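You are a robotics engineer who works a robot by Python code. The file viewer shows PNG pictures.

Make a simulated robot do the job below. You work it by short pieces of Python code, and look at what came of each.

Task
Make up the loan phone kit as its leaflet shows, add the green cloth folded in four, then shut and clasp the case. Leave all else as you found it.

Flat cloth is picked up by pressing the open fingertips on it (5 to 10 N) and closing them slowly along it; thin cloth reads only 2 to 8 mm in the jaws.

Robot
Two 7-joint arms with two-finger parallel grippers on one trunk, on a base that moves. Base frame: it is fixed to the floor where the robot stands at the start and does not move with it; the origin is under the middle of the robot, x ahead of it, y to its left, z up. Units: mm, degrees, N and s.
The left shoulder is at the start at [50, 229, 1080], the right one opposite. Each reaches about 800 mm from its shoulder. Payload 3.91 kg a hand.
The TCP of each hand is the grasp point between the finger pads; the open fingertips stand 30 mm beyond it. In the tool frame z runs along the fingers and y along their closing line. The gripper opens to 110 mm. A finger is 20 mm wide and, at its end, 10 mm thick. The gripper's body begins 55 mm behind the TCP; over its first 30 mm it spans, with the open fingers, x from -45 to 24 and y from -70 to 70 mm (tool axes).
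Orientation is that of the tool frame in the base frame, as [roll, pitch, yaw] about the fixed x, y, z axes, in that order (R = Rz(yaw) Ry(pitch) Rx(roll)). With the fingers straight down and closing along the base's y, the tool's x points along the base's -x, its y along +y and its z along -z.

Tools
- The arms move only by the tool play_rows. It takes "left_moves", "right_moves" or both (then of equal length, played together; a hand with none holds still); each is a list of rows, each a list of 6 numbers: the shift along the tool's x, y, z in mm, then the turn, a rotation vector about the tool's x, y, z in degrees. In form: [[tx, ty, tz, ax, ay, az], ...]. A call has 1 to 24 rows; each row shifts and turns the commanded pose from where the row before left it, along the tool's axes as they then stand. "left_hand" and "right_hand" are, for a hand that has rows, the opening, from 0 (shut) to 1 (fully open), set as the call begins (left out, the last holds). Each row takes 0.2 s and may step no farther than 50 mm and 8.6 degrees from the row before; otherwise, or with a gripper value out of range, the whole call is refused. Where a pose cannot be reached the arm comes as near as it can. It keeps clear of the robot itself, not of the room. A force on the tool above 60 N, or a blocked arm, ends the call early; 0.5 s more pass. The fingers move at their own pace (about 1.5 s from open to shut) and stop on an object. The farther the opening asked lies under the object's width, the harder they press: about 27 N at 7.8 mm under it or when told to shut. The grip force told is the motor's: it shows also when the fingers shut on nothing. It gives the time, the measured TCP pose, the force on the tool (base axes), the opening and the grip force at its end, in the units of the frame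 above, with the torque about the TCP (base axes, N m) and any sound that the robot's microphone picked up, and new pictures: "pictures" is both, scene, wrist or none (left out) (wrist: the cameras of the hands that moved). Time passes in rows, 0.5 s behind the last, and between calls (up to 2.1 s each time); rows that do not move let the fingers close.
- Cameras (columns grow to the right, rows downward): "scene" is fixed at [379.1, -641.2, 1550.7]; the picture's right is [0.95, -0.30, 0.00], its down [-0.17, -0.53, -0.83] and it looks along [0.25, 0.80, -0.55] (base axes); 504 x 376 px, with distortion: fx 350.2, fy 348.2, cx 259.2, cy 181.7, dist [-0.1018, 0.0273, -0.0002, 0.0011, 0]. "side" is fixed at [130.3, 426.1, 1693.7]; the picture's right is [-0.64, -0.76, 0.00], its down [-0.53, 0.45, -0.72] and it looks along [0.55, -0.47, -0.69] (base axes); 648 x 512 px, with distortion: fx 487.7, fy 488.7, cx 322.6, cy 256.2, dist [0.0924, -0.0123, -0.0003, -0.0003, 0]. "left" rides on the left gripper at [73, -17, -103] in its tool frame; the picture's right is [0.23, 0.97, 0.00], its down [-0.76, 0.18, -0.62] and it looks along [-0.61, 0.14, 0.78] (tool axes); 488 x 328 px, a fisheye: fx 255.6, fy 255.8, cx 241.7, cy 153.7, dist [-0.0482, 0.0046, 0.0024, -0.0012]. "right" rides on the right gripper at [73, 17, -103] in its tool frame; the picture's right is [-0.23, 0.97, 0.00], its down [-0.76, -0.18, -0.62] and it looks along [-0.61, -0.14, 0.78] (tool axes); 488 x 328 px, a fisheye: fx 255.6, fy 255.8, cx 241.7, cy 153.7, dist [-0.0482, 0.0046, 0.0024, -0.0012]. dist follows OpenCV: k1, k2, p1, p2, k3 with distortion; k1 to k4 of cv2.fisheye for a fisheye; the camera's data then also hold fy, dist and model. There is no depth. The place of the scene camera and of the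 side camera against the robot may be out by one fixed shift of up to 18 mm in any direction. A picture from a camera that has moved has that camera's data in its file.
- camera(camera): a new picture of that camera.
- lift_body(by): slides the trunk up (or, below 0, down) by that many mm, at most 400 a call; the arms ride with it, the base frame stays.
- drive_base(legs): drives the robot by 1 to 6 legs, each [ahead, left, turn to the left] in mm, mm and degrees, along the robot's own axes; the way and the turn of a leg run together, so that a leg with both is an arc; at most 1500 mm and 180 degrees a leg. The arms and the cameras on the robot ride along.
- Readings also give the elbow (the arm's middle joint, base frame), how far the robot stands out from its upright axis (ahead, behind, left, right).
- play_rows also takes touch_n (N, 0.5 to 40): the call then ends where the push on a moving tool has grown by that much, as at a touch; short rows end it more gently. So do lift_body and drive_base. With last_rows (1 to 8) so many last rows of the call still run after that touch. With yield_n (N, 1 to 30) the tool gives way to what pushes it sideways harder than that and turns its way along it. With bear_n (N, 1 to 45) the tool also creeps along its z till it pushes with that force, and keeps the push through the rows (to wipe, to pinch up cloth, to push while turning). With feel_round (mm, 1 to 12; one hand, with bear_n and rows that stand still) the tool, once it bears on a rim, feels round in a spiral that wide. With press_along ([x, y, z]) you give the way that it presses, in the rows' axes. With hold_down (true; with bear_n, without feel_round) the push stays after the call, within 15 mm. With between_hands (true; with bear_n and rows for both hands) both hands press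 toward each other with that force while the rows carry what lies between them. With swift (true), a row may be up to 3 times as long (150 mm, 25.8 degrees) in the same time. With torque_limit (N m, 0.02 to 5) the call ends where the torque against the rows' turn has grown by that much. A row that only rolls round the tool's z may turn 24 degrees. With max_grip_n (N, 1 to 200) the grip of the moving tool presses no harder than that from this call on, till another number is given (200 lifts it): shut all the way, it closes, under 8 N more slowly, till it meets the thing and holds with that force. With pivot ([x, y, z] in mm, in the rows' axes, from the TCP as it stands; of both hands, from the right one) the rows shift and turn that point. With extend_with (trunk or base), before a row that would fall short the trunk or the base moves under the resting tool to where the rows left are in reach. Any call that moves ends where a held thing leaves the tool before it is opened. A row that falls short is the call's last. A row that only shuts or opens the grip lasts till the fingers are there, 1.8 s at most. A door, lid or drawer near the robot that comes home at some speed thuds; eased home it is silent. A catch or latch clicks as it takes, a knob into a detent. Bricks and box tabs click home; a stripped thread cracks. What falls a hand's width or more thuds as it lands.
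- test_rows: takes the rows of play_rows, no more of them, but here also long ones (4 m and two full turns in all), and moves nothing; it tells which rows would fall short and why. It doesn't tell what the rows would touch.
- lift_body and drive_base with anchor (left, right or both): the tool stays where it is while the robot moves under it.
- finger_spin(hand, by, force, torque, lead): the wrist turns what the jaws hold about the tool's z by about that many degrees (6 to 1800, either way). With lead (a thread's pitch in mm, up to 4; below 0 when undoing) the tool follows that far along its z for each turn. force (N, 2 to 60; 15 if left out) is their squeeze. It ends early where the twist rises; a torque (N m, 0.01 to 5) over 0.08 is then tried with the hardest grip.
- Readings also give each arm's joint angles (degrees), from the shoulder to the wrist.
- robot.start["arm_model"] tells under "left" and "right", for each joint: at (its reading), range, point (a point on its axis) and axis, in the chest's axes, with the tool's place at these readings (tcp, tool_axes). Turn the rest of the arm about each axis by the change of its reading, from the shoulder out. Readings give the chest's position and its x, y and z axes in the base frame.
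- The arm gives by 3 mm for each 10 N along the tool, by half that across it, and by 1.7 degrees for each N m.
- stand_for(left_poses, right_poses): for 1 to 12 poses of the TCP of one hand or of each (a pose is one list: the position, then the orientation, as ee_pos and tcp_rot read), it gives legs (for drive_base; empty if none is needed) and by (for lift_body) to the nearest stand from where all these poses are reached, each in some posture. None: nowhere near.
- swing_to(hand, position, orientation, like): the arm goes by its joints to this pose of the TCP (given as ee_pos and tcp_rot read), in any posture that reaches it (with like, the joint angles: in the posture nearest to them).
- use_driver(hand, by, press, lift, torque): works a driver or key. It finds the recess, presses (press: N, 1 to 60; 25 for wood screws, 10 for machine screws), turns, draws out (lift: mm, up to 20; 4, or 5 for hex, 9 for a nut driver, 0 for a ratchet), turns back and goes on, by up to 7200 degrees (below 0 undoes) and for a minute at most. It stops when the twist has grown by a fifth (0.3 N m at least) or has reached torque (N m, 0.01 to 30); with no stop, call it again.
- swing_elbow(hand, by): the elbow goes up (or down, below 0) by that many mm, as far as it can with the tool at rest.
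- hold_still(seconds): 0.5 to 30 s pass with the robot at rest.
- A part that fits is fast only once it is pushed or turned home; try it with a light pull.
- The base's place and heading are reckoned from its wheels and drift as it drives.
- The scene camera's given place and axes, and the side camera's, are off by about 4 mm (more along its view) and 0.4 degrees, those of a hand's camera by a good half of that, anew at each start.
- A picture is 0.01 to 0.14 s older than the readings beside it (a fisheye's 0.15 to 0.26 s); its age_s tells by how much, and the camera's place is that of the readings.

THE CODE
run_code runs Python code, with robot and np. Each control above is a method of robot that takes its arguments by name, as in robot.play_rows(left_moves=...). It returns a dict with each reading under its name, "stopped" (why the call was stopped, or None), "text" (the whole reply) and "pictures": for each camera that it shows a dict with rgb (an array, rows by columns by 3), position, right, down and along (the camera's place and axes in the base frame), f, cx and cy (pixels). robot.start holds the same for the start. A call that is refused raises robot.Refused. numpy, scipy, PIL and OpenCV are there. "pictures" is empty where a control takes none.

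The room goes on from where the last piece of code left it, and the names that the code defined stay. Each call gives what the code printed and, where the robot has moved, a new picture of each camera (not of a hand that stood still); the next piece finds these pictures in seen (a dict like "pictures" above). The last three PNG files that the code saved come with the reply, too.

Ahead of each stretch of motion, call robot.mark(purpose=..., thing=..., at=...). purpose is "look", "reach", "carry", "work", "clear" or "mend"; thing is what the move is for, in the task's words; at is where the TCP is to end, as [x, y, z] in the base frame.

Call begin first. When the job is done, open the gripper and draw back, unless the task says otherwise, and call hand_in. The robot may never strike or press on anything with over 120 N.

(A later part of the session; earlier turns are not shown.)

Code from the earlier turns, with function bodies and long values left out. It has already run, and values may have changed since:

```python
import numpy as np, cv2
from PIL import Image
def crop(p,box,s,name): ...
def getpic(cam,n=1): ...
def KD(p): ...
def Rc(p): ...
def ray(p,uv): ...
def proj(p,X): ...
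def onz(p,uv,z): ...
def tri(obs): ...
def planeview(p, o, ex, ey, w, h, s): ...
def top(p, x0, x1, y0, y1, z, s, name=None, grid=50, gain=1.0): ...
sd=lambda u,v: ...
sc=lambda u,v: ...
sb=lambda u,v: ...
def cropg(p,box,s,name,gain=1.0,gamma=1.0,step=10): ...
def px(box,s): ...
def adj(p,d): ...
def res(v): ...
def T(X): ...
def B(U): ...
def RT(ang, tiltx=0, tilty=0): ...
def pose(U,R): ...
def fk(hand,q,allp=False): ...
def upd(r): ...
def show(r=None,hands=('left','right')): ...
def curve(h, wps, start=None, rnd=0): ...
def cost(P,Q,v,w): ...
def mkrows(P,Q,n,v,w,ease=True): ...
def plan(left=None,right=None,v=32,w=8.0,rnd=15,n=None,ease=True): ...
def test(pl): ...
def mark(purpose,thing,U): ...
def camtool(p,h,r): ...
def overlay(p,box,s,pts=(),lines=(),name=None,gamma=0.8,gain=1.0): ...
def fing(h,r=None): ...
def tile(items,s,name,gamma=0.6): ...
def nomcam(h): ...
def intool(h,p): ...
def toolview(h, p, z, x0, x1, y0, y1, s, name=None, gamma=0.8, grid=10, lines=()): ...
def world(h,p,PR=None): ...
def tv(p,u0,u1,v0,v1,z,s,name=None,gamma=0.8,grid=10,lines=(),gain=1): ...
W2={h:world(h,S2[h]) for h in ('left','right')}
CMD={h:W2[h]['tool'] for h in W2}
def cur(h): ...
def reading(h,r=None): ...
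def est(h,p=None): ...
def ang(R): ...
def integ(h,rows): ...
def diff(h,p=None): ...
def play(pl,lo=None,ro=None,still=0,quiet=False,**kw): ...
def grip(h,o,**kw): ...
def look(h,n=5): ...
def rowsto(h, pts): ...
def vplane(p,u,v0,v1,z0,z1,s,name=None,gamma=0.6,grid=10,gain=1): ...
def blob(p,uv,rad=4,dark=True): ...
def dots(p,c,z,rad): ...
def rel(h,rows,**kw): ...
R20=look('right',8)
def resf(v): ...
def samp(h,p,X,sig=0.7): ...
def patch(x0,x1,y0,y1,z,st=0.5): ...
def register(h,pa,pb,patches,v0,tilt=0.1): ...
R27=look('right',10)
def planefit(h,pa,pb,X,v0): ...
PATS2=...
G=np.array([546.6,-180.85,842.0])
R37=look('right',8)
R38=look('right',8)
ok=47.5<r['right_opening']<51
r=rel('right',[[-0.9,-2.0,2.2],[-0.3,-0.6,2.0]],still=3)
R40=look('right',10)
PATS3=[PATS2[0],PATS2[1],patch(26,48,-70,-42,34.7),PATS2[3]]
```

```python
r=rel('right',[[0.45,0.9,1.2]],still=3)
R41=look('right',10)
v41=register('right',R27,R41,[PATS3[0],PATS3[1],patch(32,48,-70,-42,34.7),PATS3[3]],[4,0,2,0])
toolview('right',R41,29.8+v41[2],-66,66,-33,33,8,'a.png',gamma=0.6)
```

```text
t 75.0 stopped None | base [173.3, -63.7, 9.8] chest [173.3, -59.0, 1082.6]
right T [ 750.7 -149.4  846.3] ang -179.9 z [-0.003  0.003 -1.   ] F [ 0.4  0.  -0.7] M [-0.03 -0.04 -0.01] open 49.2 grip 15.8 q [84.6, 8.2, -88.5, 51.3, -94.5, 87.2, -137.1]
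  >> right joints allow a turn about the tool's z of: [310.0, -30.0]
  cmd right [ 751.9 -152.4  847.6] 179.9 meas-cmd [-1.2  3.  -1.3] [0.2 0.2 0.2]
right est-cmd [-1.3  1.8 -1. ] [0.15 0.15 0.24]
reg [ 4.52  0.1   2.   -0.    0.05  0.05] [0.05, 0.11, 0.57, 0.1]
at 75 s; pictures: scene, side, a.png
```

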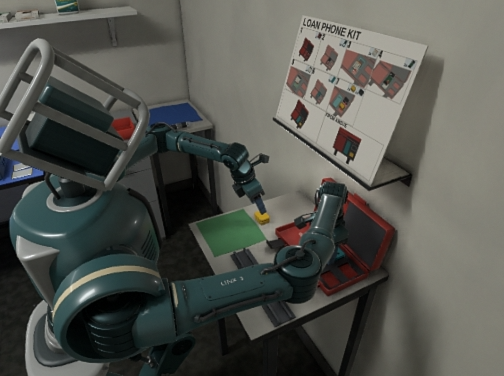

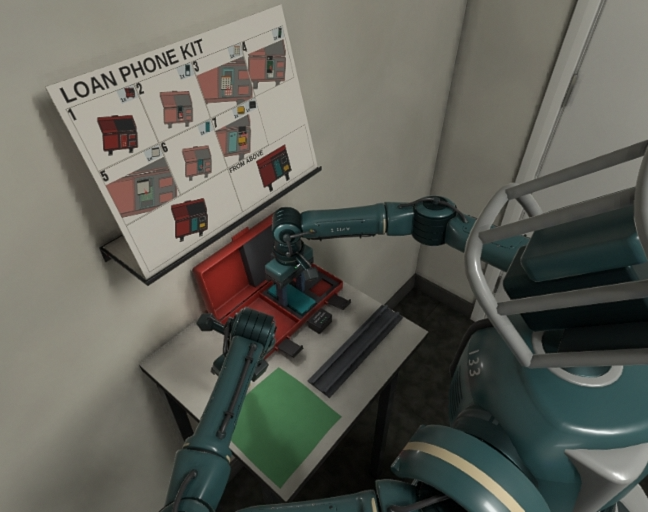

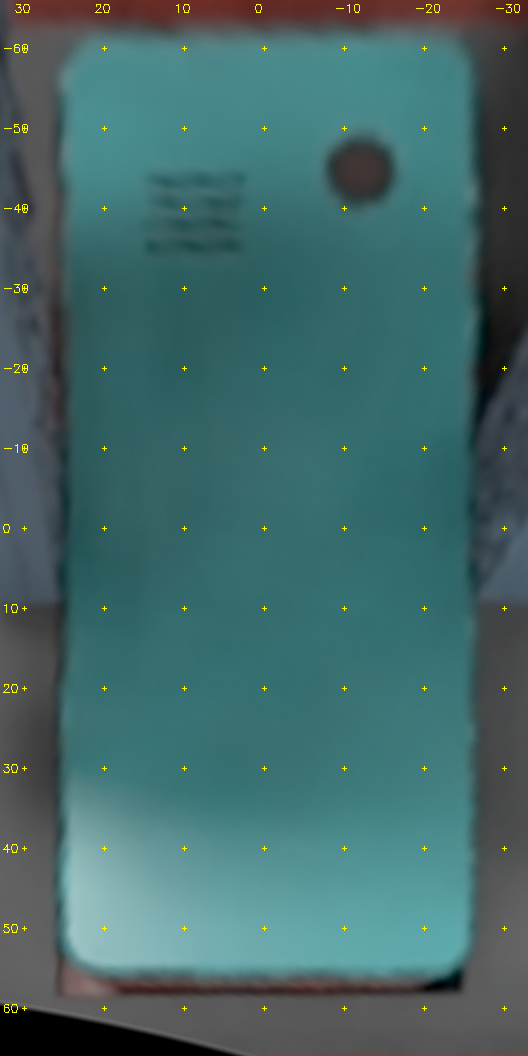

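```python
r=rel('right',[[0,0,0.8]]*7,touch_n=3,still=3)
R42=look('right',10)
PATS3=[PATS3[0],PATS3[1],patch(34,48,-70,-46,34.7),PATS3[3]]
v42=register('right',R27,R42,PATS3,[4,0,0,0])
toolview('right',R42,27,-66,66,-33,33,8,'a.png',gamma=0.6)
```

```text
t 76.8 stopped stopped in row 6 (right hand): the force on the tool changed by as much as was asked; the commanded pose now lies on the row's line, as far along as the tool got | base [173.3, -63.7, 9.8] chest [173.3, -59.0, 1082.6]
right T [ 751.8 -151.1  844.9] ang -179.9 z [-0.003  0.003 -1.   ] F [ 1.1 -0.3 -2.3] M [ 0.02 -0.   -0.03] open 49.2 grip 15.8 q [84.4, 8.1, -88.5, 51.2, -94.6, 87.1, -137.1]
  >> right joints allow a turn about the tool's z of: [310.0, -30.0]
  >> heard: snap
  >> stopped in row 6 (right hand): the force on the tool changed by as much as was asked; the commanded pose now lies on the row's line, as far along as the tool got
  cmd right [ 751.8 -151.1  844.9] -179.9 meas-cmd [0. 0. 0.] [0. 0. 0.]
right est-cmd [-0.7  0.1  0. ] [-0.   -0.05  0.03]
reg [ 4.32 -0.18  0.01  0.03  0.05  0.05] [0.06, 0.13, 0.64, 0.12]
at 77 s; pictures: scene, side, a.png
```

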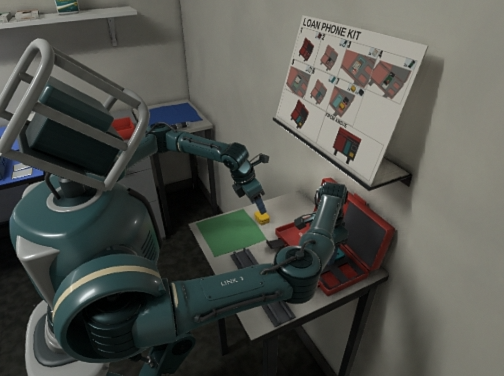

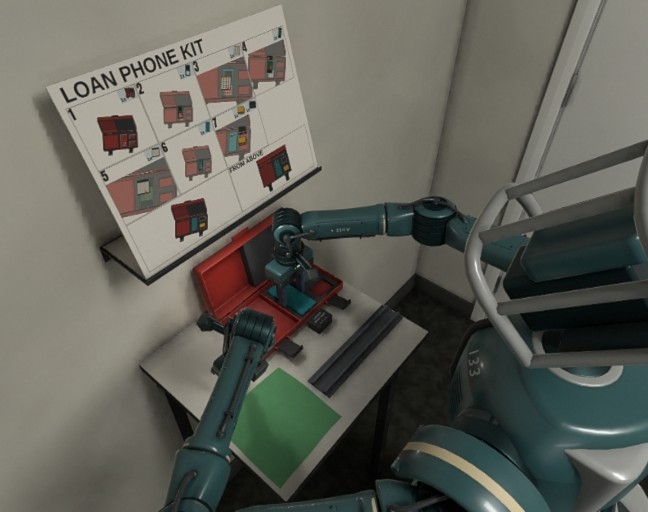

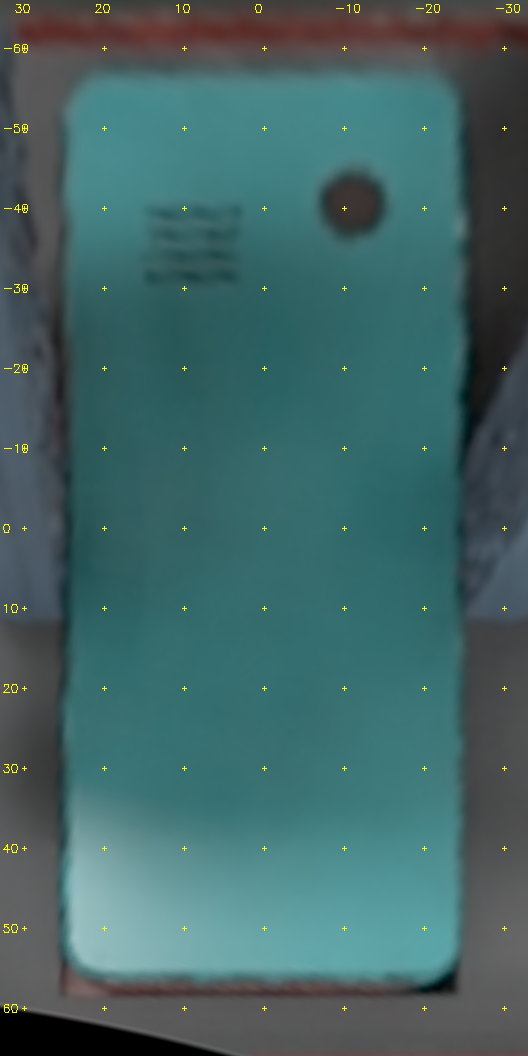

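```python
CMD['right']=R42['est']
mark('work','back cover',T(cur('right')[0]))
r=rel('right',[[0,0,1.0]]*7,touch_n=13,still=2)
R43=look('right',8)
v43=register('right',R27,R43,PATS3,[4,0,0,0])
L43=look('left',8)
Image.fromarray(np.hstack([toolview('right',R43,27,-66,66,-33,33,7,gamma=0.6),cropg(L43,(420,30,488,162),7,None,gamma=0.6)])).save('a.png')
```

```text
t 78.7 stopped None | base [173.2, -63.7, 9.8] chest [172.4, -58.6, 1081.6]
right T [ 751.9 -151.1  844.6] ang -179.9 z [-0.002  0.003 -1.   ] F [-1.  -0.8  8.8] M [-0.01  0.02  0.01] open 49.2 grip 16.0 q [84.3, 8.0, -88.5, 51.0, -94.7, 86.9, -137.2]
  >> right joints allow a turn about the tool's z of: [310.0, -30.0]
  cmd right [ 751.  -151.   837.9] -179.87 meas-cmd [ 0.8 -0.1  6.7] [ 0.   -0.05 -0.03]
right est-cmd [0.7 0.5 6.6] [-0.   -0.15  0.01]
reg [ 4.57 -0.01 -0.2  -0.02  0.09  0.06] [0.06, 0.12, 0.62, 0.1]
left est-cmd [1.6 0.7 0.9] [-0.16  0.11 -0.12]
at 79 s; pictures: scene, side, a.png
```

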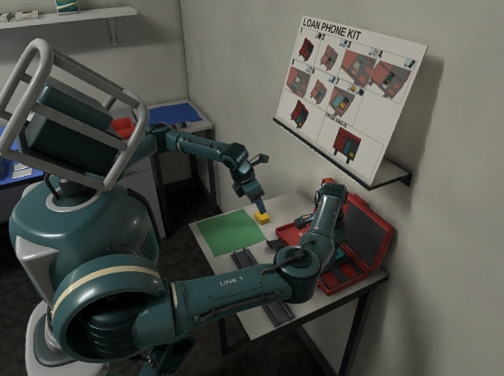

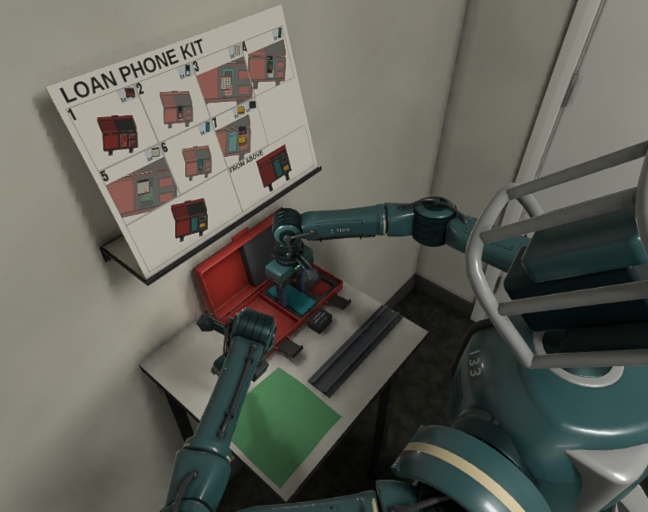

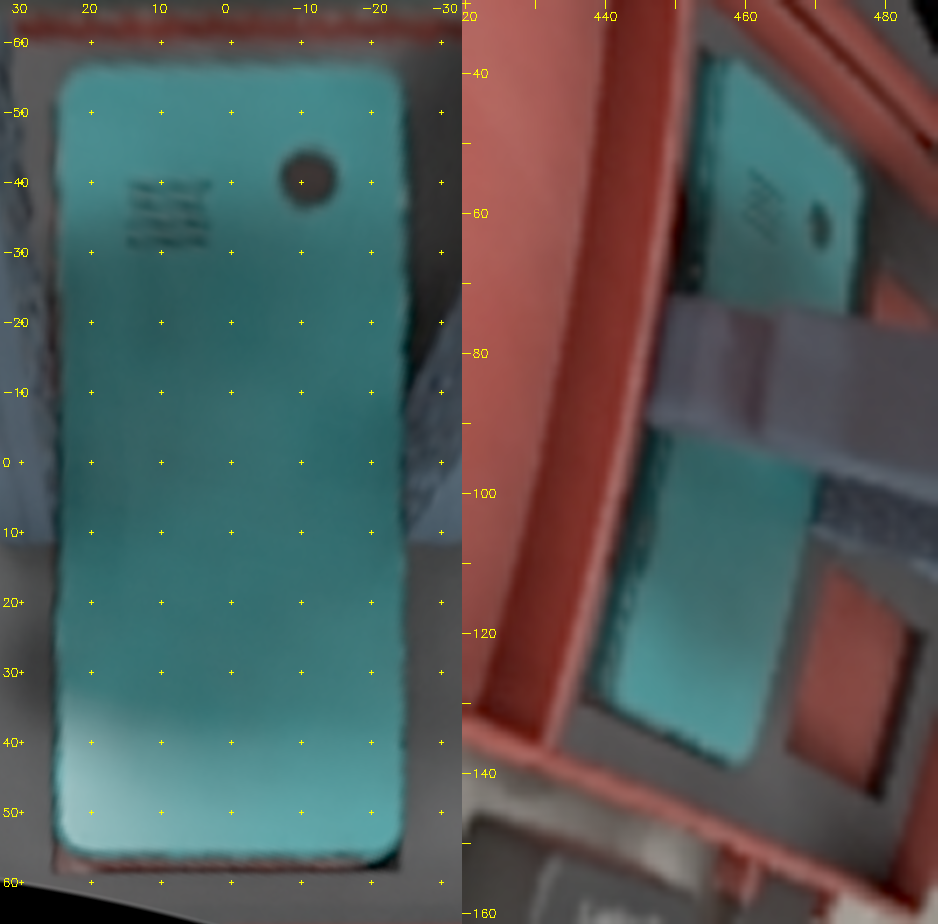

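```python
mark('work','back cover',T(cur('right')[0])+[0,0,10])
r=rel('right',[[0,0,-4],[0,0,-3],[0,0,-1.6],[0,0,-1.4]],still=6)
R44=look('right',8)
v44=register('right',R27,R44,PATS3,[4,0,2,0])
L44=look('left',8)
Image.fromarray(np.hstack([toolview('right',R44,27,-66,66,-33,33,7,gamma=0.6),cropg(L44,(420,30,488,162),7,None,gamma=0.6),cropg(L43,(420,30,488,162),7,None,gamma=0.6)])).save('a.png')
```

```text
t 80.8 stopped None | base [173.3, -63.7, 9.8] chest [174.2, -59.7, 1081.5]
right T [ 752.9 -150.3  849. ] ang -179.9 z [-0.003  0.003 -1.   ] F [-0.4 -0.  -1.4] M [-0.02 -0.03  0.  ] open 49.2 grip 15.5 q [84.8, 8.2, -88.4, 51.3, -94.4, 87.4, -137.0]
  >> right joints allow a turn about the tool's z of: [310.0, -30.0]
  cmd right [ 751.1 -151.   847.9] -179.87 meas-cmd [1.8 0.7 1.1] [ 0.    0.05 -0.03]
right est-cmd [1.1 0.3 1.2] [-0.07 -0.02  0.03]
reg [ 4.53  0.07  3.9  -0.01  0.09  0.04] [0.06, 0.12, 0.63, 0.13]
left est-cmd [2.1 1.2 0.2] [-0.2   0.15 -0.1 ]
at 81 s; pictures: scene, right, side, a.png
```

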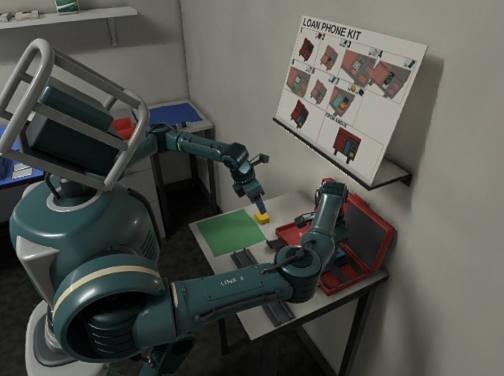

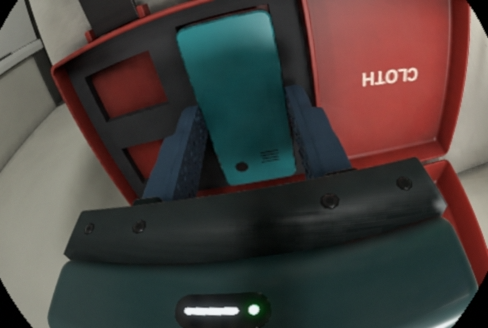

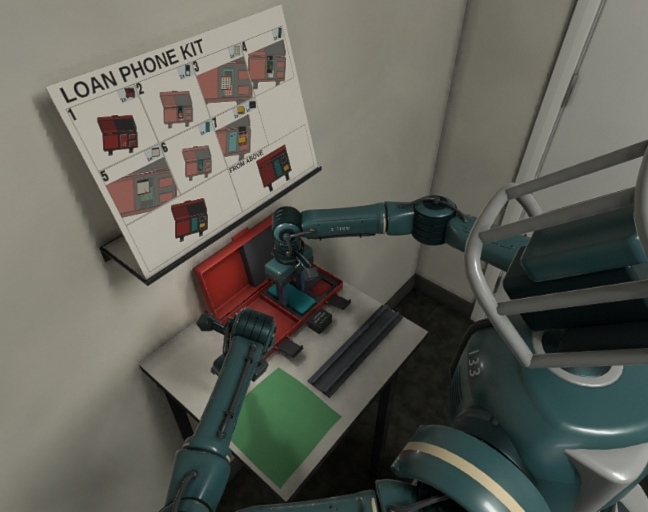

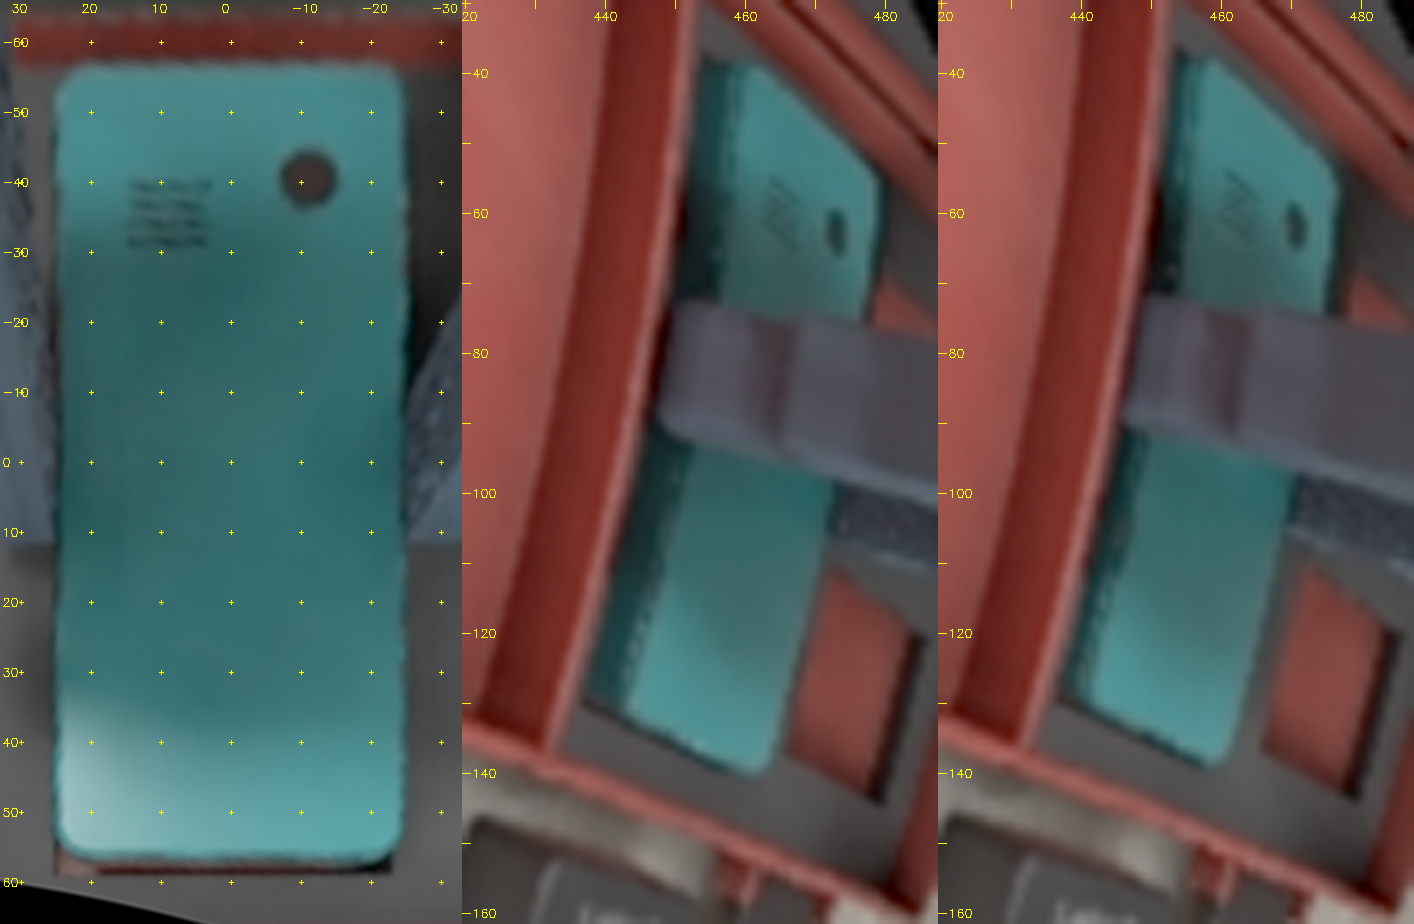

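```python
mark('carry','phone',T(cur('right')[0])+[0,0,-4])
r=rel('right',[[0,0,1.8],[0,0,1.4],[0,0,1.0]],quiet=True); print(r['right_ft_force'])
mark('clear','phone',T(cur('right')[0])+[0,0,30])
r=grip('right',55,quiet=True)
U=T(cur('right')[0])
H=np.array([642,-139,874])
pl=plan(right=[([U[0]-1,U[1],874],None),(H,RT(180,0,-12))],v=28,rnd=12); test(pl)
mark('reach','power bank',H)
r=play(pl,still=3)
R45=look('right',10)
tv(R45,610,820,-270,-90,824.5,5,'a.png',gamma=0.6)
```

```text
[-0.5, -0.2, -0.6]
right_moves 7
every row is in reach
t 84.7 stopped None | base [173.3, -63.7, 9.8] chest [174.1, -59.7, 1081.5]
right T [ 643.2 -138.1  874. ] ang -179.9 z [ 0.206 -0.001 -0.979] F [0.1 0.2 0.7] M [ 0.03 -0.01  0.  ] open 55.0 grip 0.1 q [87.2, 23.3, -90.5, 97.5, -104.2, 85.6, -105.3]
  >> right joints allow a turn about the tool's z of: [290.0, -60.0]
  cmd right [ 642. -139.  874.] -180.0 meas-cmd [ 1.2  0.9 -0. ] [-0.1   0.1   0.08]
right est-cmd [1.2 1.  0.1] [-0.02  0.12  0.11]
at 85 s; pictures: scene, right, side, a.png
```

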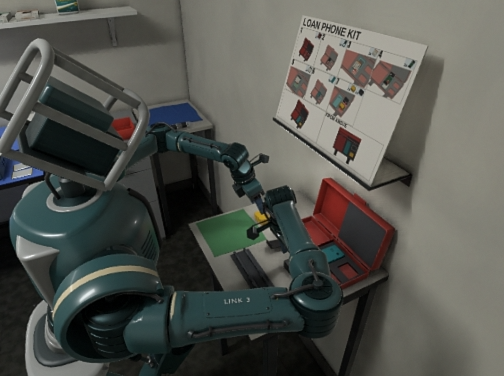

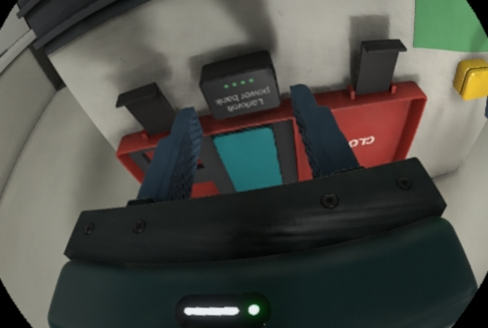

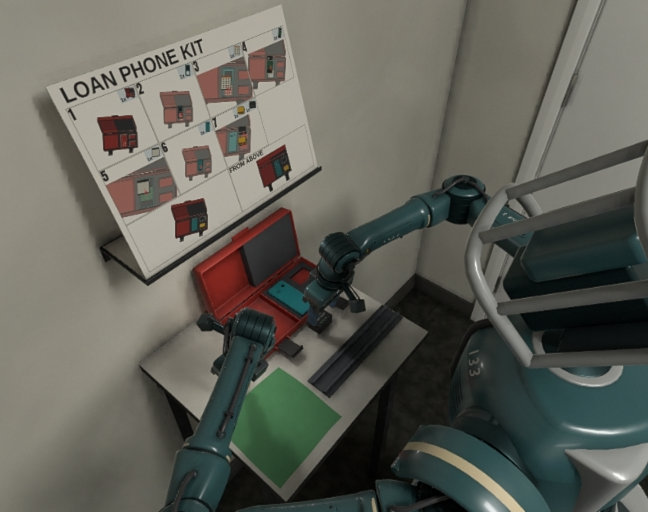

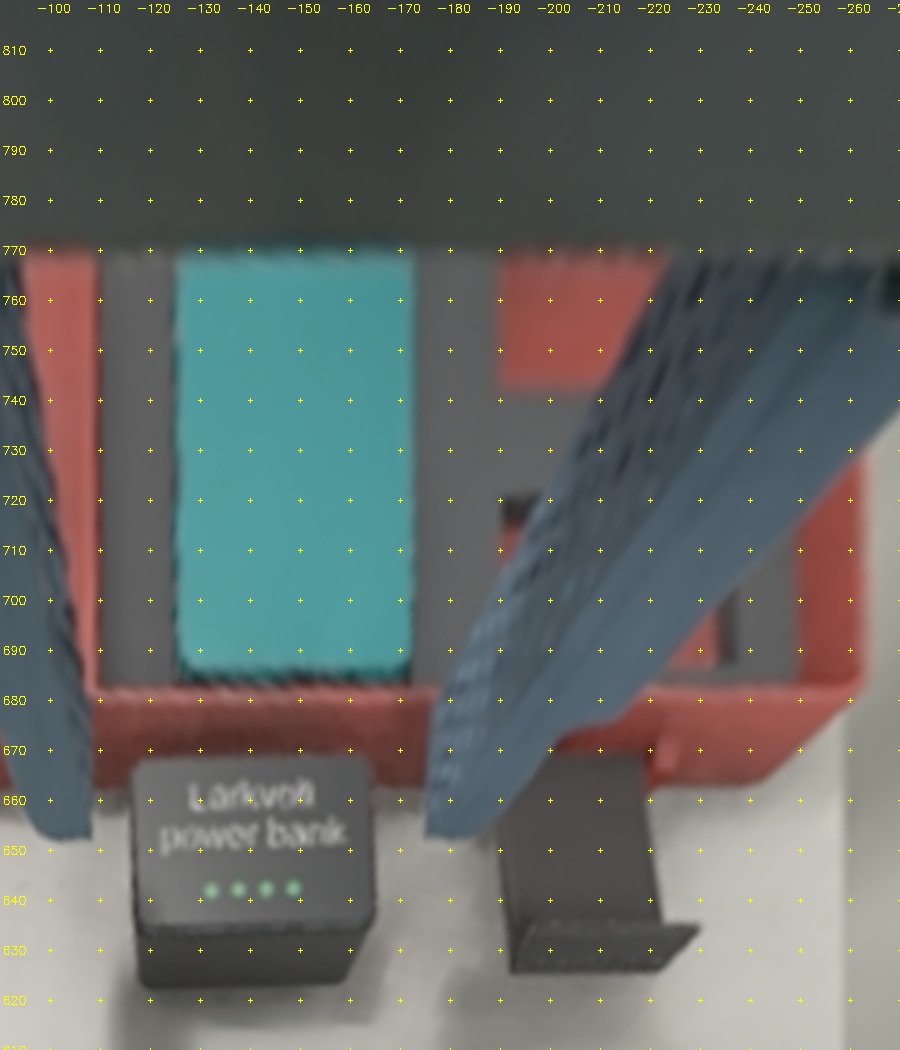

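```python
G=np.array([646.2,-141.0,843.0])
mark('reach','power bank',G)
r=play(plan(right=[([G[0]-1,G[1],860],RT(181.5,0,-12)),(G,None)],v=14,rnd=6),ro=60,still=1,quiet=True)
r=grip('right',0,max_grip_n=20,still=1)
R46=look('right',8)
tv(R46,615,700,-180,-100,823.5,9,'a.png',gamma=0.6)
```

```text
t 87.1 stopped None | base [173.3, -63.7, 9.8] chest [174.2, -59.7, 1081.5]
right T [ 645.4 -139.1  841.7] ang -178.5 z [ 0.208  0.004 -0.978] F [-0.7  0.  -0.2] M [ 0.01 -0.01  0.01] open 49.1 grip 16.4 q [84.4, 23.4, -92.5, 96.3, -107.0, 82.4, -107.0]
  >> right joints allow a turn about the tool's z of: [300.0, -60.0]
  cmd right [ 646.2 -141.   843. ] -178.5 meas-cmd [-0.8  1.9 -1.3] [-0.1  -0.   -0.02]
right est-cmd [-0.3  1.6 -0.1] [-0.08  0.04 -0.07]
at 87 s; pictures: scene, right, side, a.png
```

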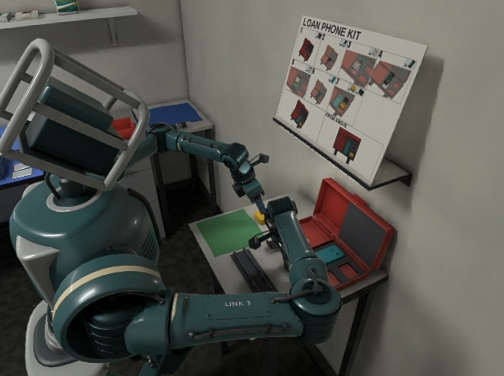

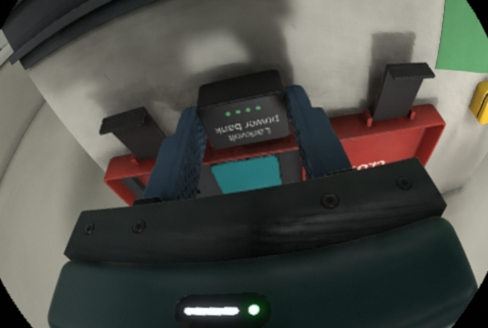

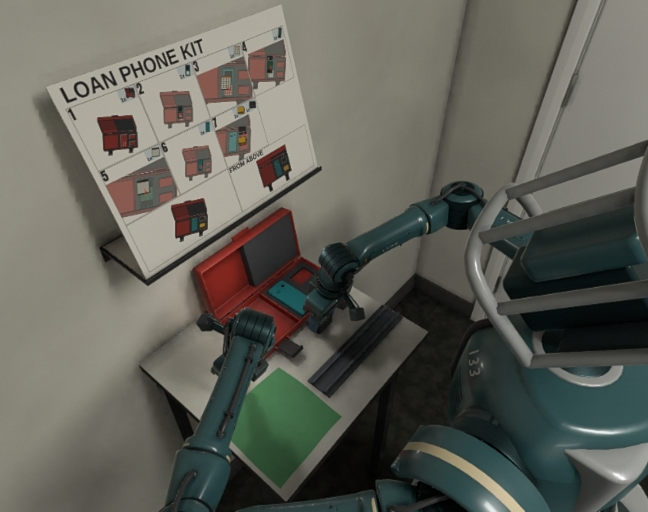

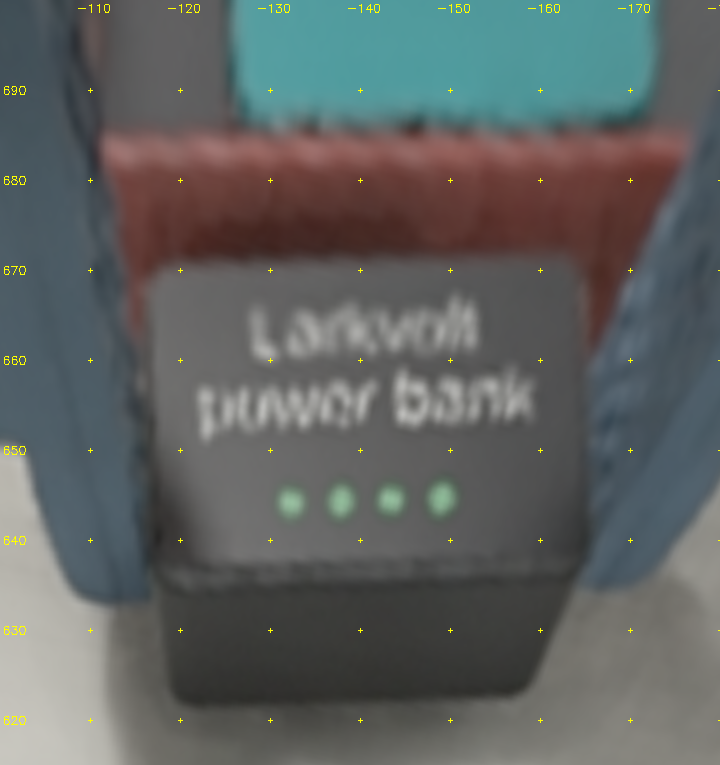

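```python
L47=look('left',10); CMD['left']=L47['est']; L47=look('left',10)
Image.fromarray(np.hstack([tv(L47,630,710,55,135,824,8,gamma=0.9),tv(W2['left'],630,710,55,135,824,8,gamma=0.9)])).save('a.png')
Image.fromarray(np.hstack([tv(R20,630,710,55,135,824,8,gamma=0.9),tv(R45,630,710,55,135,824,8,gamma=0.9)])).save('b.png')
print(T(L47['position']),T(W2['left']['position']),T(R20['position']),T(R45['position']))
```

```text
left est-cmd [2.2 1.2 0.2] [-0.2   0.14 -0.1 ]
left est-cmd [0. 0. 0.] [0. 0. 0.]
[ 690.52003997  113.2528009  1007.18630916] [687.33132839 156.83444264 977.5798238 ] [551.36720848 -91.92482212 982.96295643] [ 550.88365319 -123.68107837  959.80144933]
at 87 s; pictures: a.png, b.png
```

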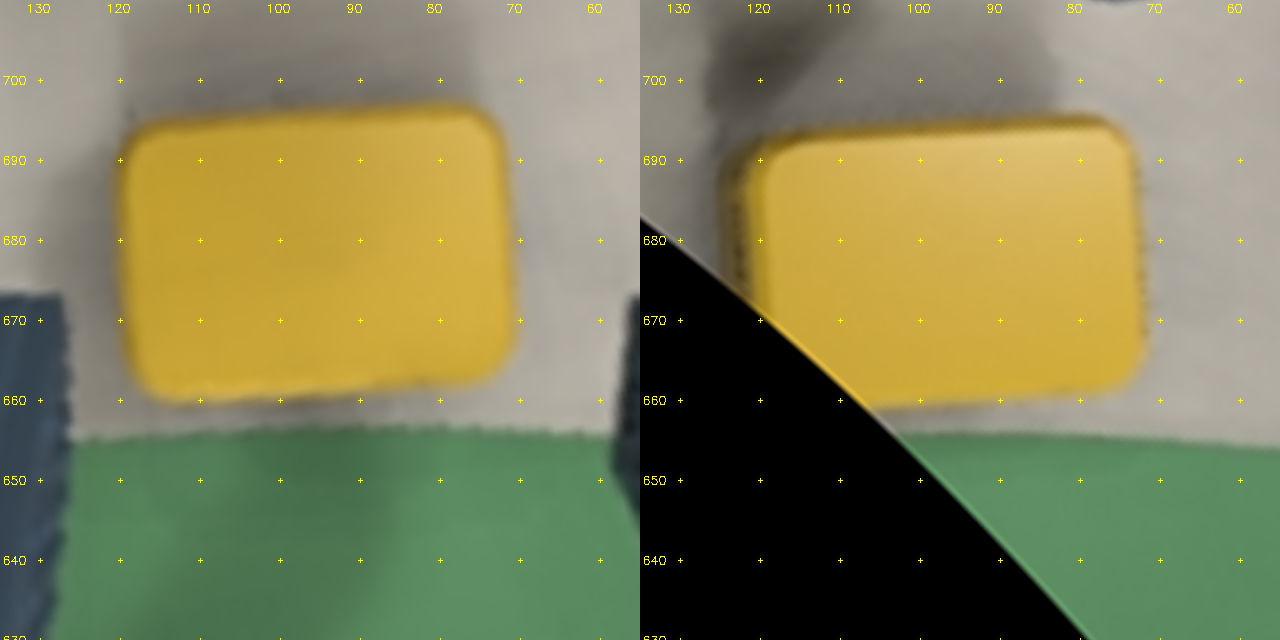

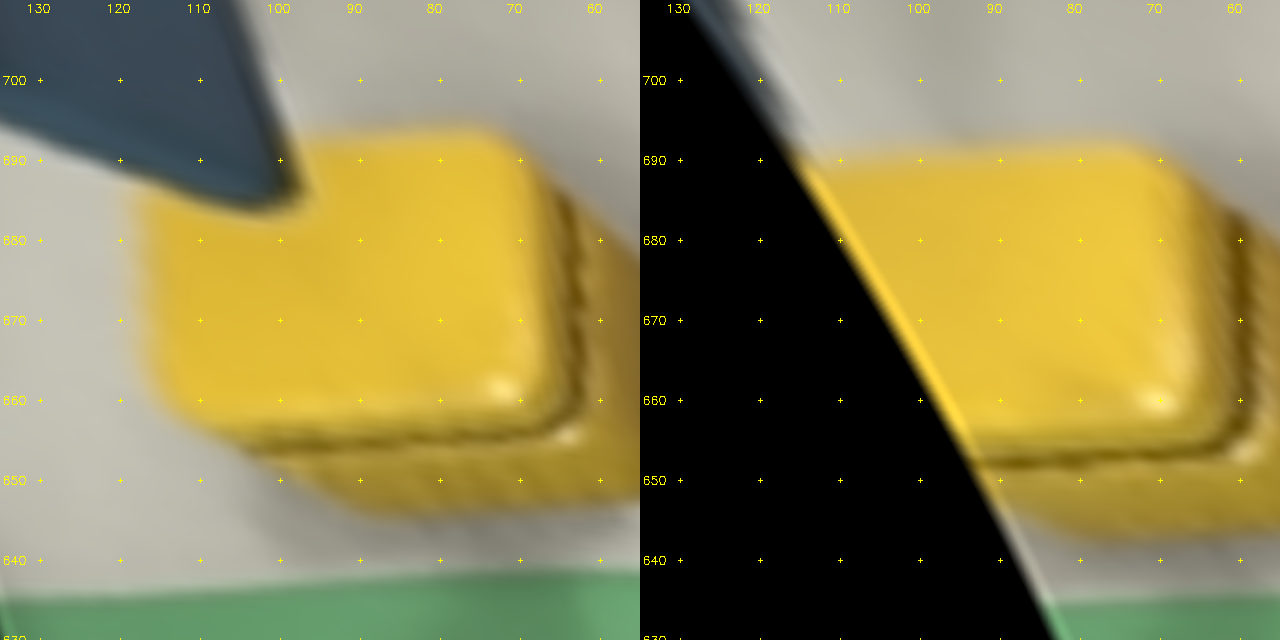

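```python
H=np.array([775.8,-224.0,859.5]); GY=np.array([668.1,94.8,841.8])
mark('carry','power bank',H)
pl=plan(right=[([646,-141,878],None),([772,-221,874],RT(180,0,-12)),(H,None)],left=[([664,95,866],RT(3,0,20)),(GY,None)],v=28,rnd=11); test(pl)
r=play(pl,lo=61,still=3)
R48=look('right',10); L48=look('left',8)
Image.fromarray(np.hstack([tv(R48,685,830,-275,-165,809.5,7,gamma=0.6),tv(R48,685,830,-275,-165,818,7,gamma=0.6)])).save('a.png')
tv(L48,640,720,50,140,822.5,8,'b.png',gamma=0.9)
```

```text
left_moves 9
right_moves 9
every row is in reach
t 89.6 stopped None | base [173.3, -63.7, 9.8] chest [174.2, -59.7, 1081.5]
left T [668.8  94.6 842.7] ang 2.9 z [ 0.341  0.021 -0.94 ] F [ 0.4 -0.5 -0.4] M [ 0.01  0.02 -0.02] open 61.3 grip 0.1 q [76.0, 44.2, -83.4, 105.6, 61.3, -81.1, -114.7]
right T [ 777.6 -222.7  862.2] ang 179.9 z [ 0.204 -0.002 -0.979] F [0.7 1.1 0. ] M [0.02 0.03 0.  ] open 49.1 grip 15.5 q [86.0, 21.6, -89.5, 64.6, -101.3, 79.1, -136.0]
  >> left joints allow a turn about the tool's z of: [60.0, -360.0]
  >> right joints allow a turn about the tool's z of: [310.0, -30.0]
  cmd left [668.1  94.8 841.8] 3.0 meas-cmd [ 0.7 -0.2  0.9] [ 0.19  0.01 -0.03]
  cmd right [ 775.8 -224.   859.5] 180.0 meas-cmd [1.8 1.3 2.7] [-0.1   0.2  -0.12]
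right est-cmd [2.1 0.5 2.1] [-0.17  0.17 -0.09]
left est-cmd [0.8 0.  1.1] [ 0.24  0.   -0.  ]
at 90 s; pictures: scene, right, left, side, a.png, b.png
```

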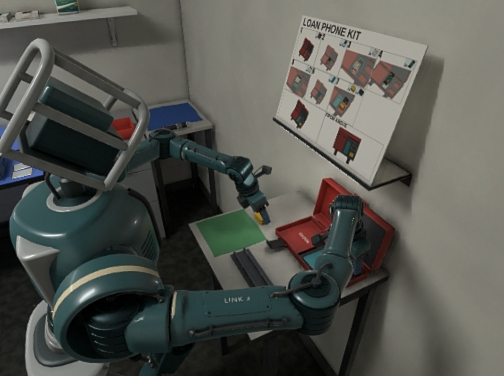

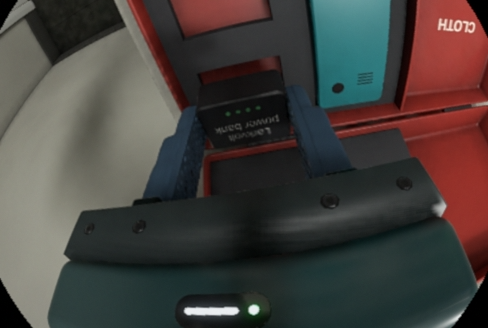

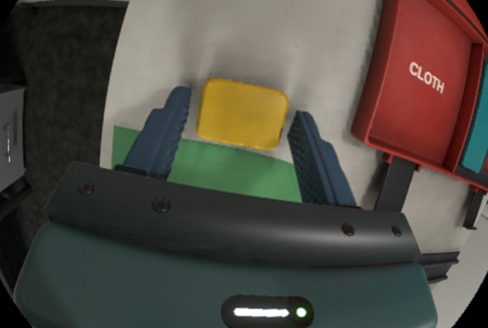

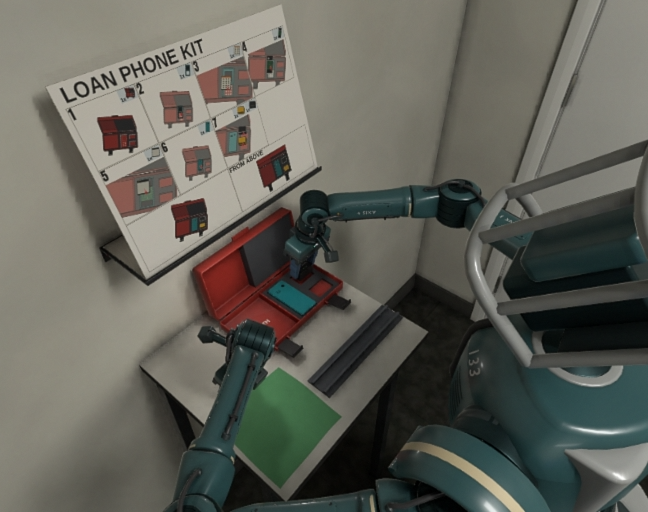

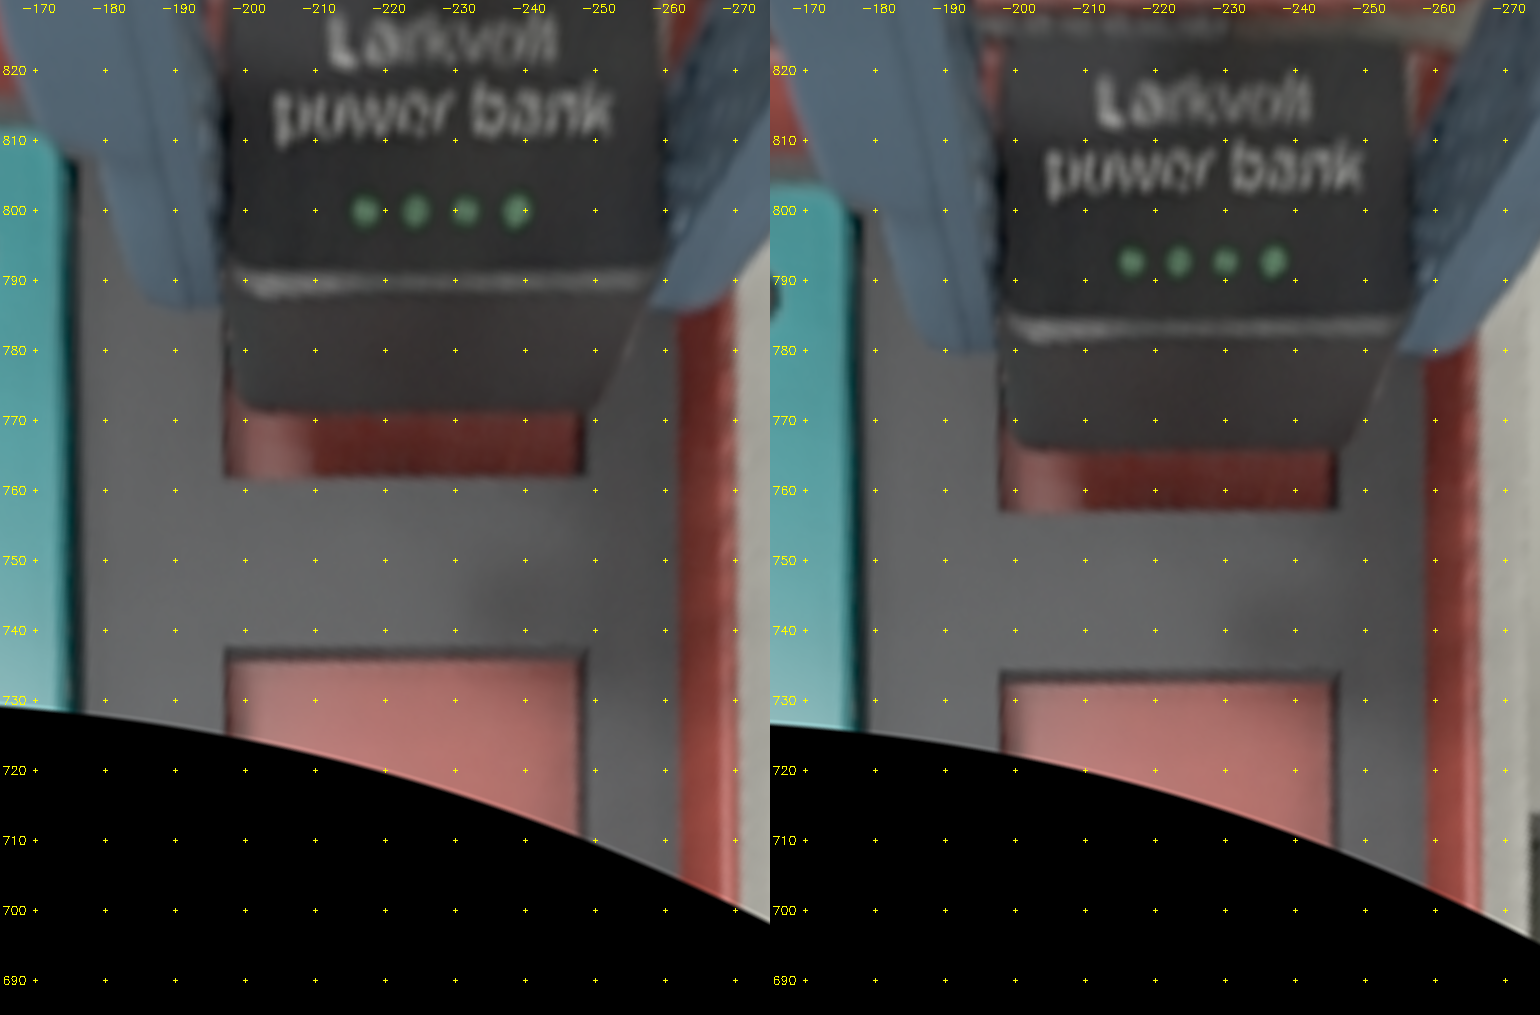

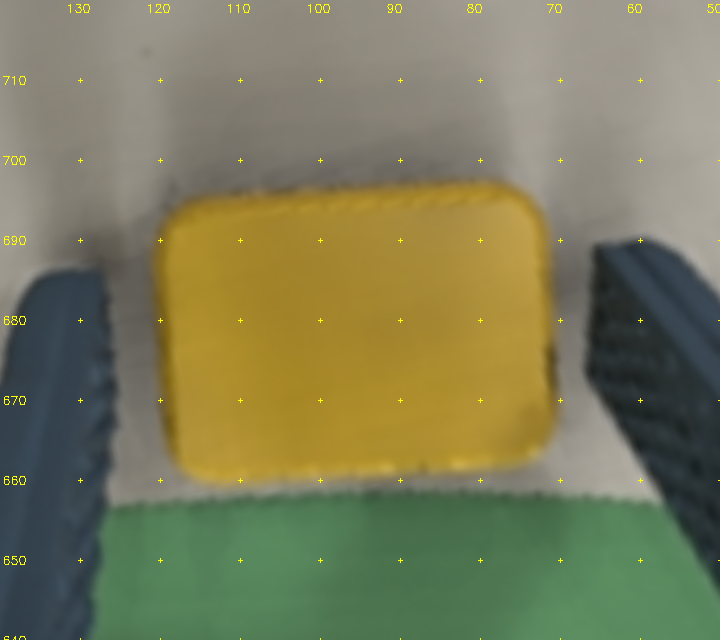

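```python
U=T(cur('right')[0])+[-0.5,0.8,0]
mark('carry','power bank',[U[0],U[1],844])
r=play(rowsto('right',[([U[0],U[1],z],None) for z in (855.5,852,849.5,847.5,846,844.8,843.8,842.8,841.8,840.8)]),touch_n=3,still=2)
R49=look('right',8)
tv(world('right',R49['raw'],R49['est']),715,830,-275,-165,809.5,7,'a.png',gamma=0.6)
```

```text
t 90.9 stopped stopped in row 4 (right hand): the force on the tool changed by as much as was asked; the commanded pose now lies on the row's line, as far along as the tool got | base [173.3, -63.7, 9.8] chest [174.2, -59.7, 1081.5]
right T [ 775.5 -222.1  852. ] ang 179.9 z [ 0.204 -0.002 -0.979] F [-0.4 -0.7 -0.3] M [-0.01 -0.02  0.02] open 49.1 grip 16.4 q [85.2, 21.6, -89.8, 64.7, -101.7, 78.3, -135.7]
  >> right joints allow a turn about the tool's z of: [330.0, -30.0]
  >> stopped in row 4 (right hand): the force on the tool changed by as much as was asked; the commanded pose now lies on the row's line, as far along as the tool got
  cmd right [ 775.5 -222.1  852. ] 179.9 meas-cmd [0. 0. 0.] [0. 0. 0.]
right est-cmd [ 0.4 -0.1  0.4] [-0.07  0.03 -0.  ]
at 91 s; pictures: scene, right, side, a.png
```

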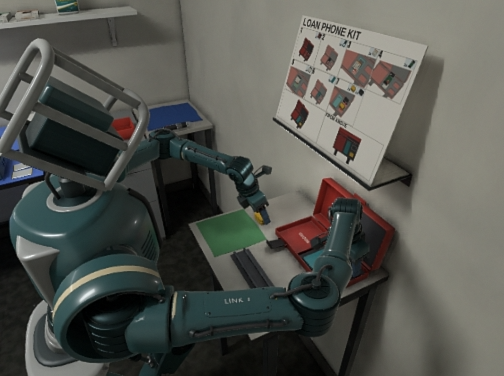

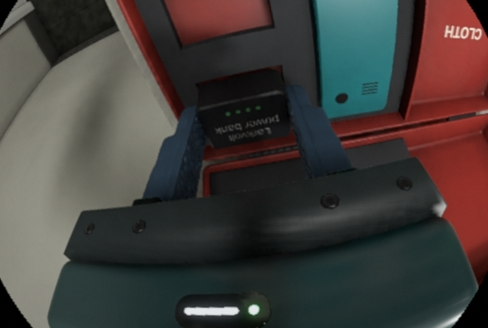

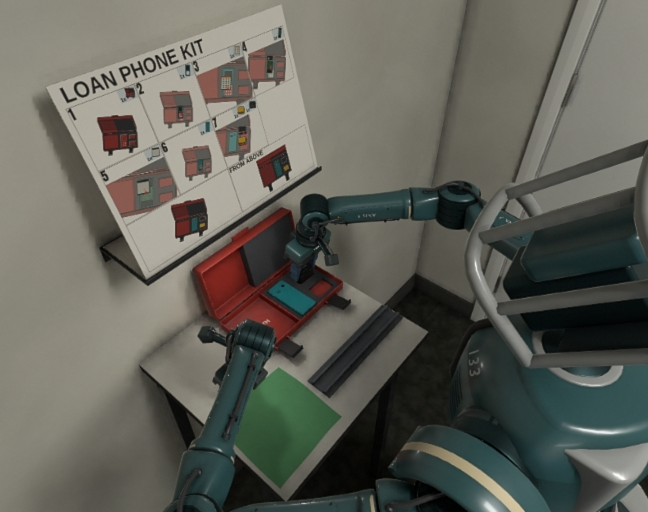

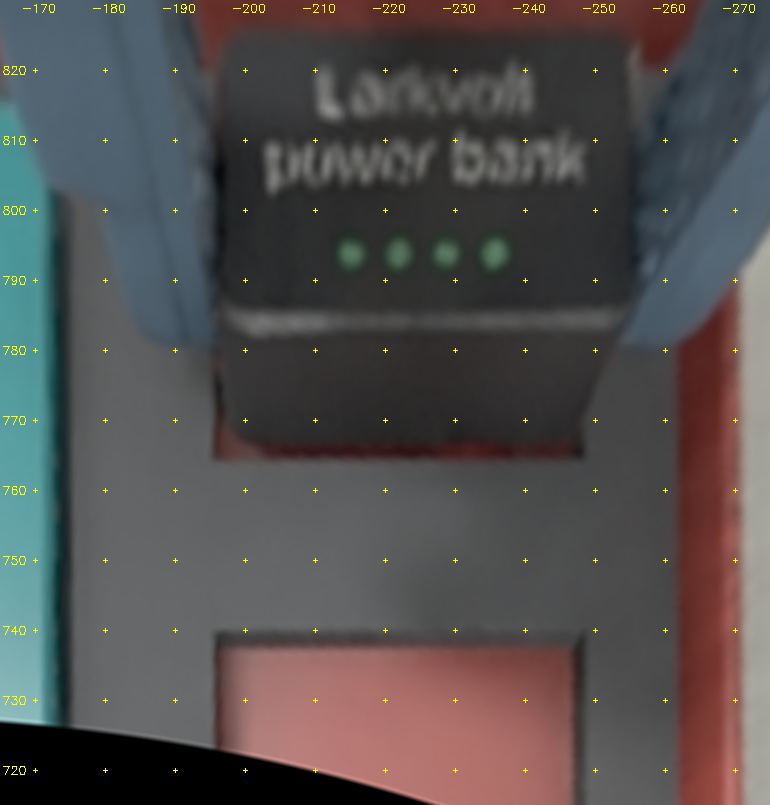

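```python
CMD['right']=R49['est']; U=T(cur('right')[0])+[0.85,0.1,0]
r=play(rowsto('right',[([U[0],U[1],U[2]-dz],None) for dz in (0,0.8,1.8,3,4.3,5.5,6.5,7.5,8.5,9.5)]),touch_n=3,still=2)
R50=look('right',8)
tv(world('right',R50['raw'],R50['est']),715,830,-275,-165,809.5,7,'a.png',gamma=0.6)
```

```text
t 92.1 stopped stopped in row 3 (right hand): the force on the tool changed by as much as was asked; the commanded pose now lies on the row's line, as far along as the tool got | base [173.3, -63.7, 9.8] chest [174.2, -59.7, 1081.5]
right T [ 775.6 -222.1  852. ] ang 179.9 z [ 0.204 -0.002 -0.979] F [-0.2  0.3 -0.8] M [-0.02  0.02 -0.01] open 49.1 grip 15.8 q [85.2, 21.6, -89.8, 64.7, -101.7, 78.3, -135.7]
  >> right joints allow a turn about the tool's z of: [330.0, -30.0]
  >> stopped in row 3 (right hand): the force on the tool changed by as much as was asked; the commanded pose now lies on the row's line, as far along as the tool got
  cmd right [ 775.6 -222.1  852. ] 179.9 meas-cmd [0. 0. 0.] [0. 0. 0.]
right est-cmd [ 0.4 -0.1  0.4] [-0.07  0.02 -0.  ]
at 92 s; pictures: scene, side, a.png
```

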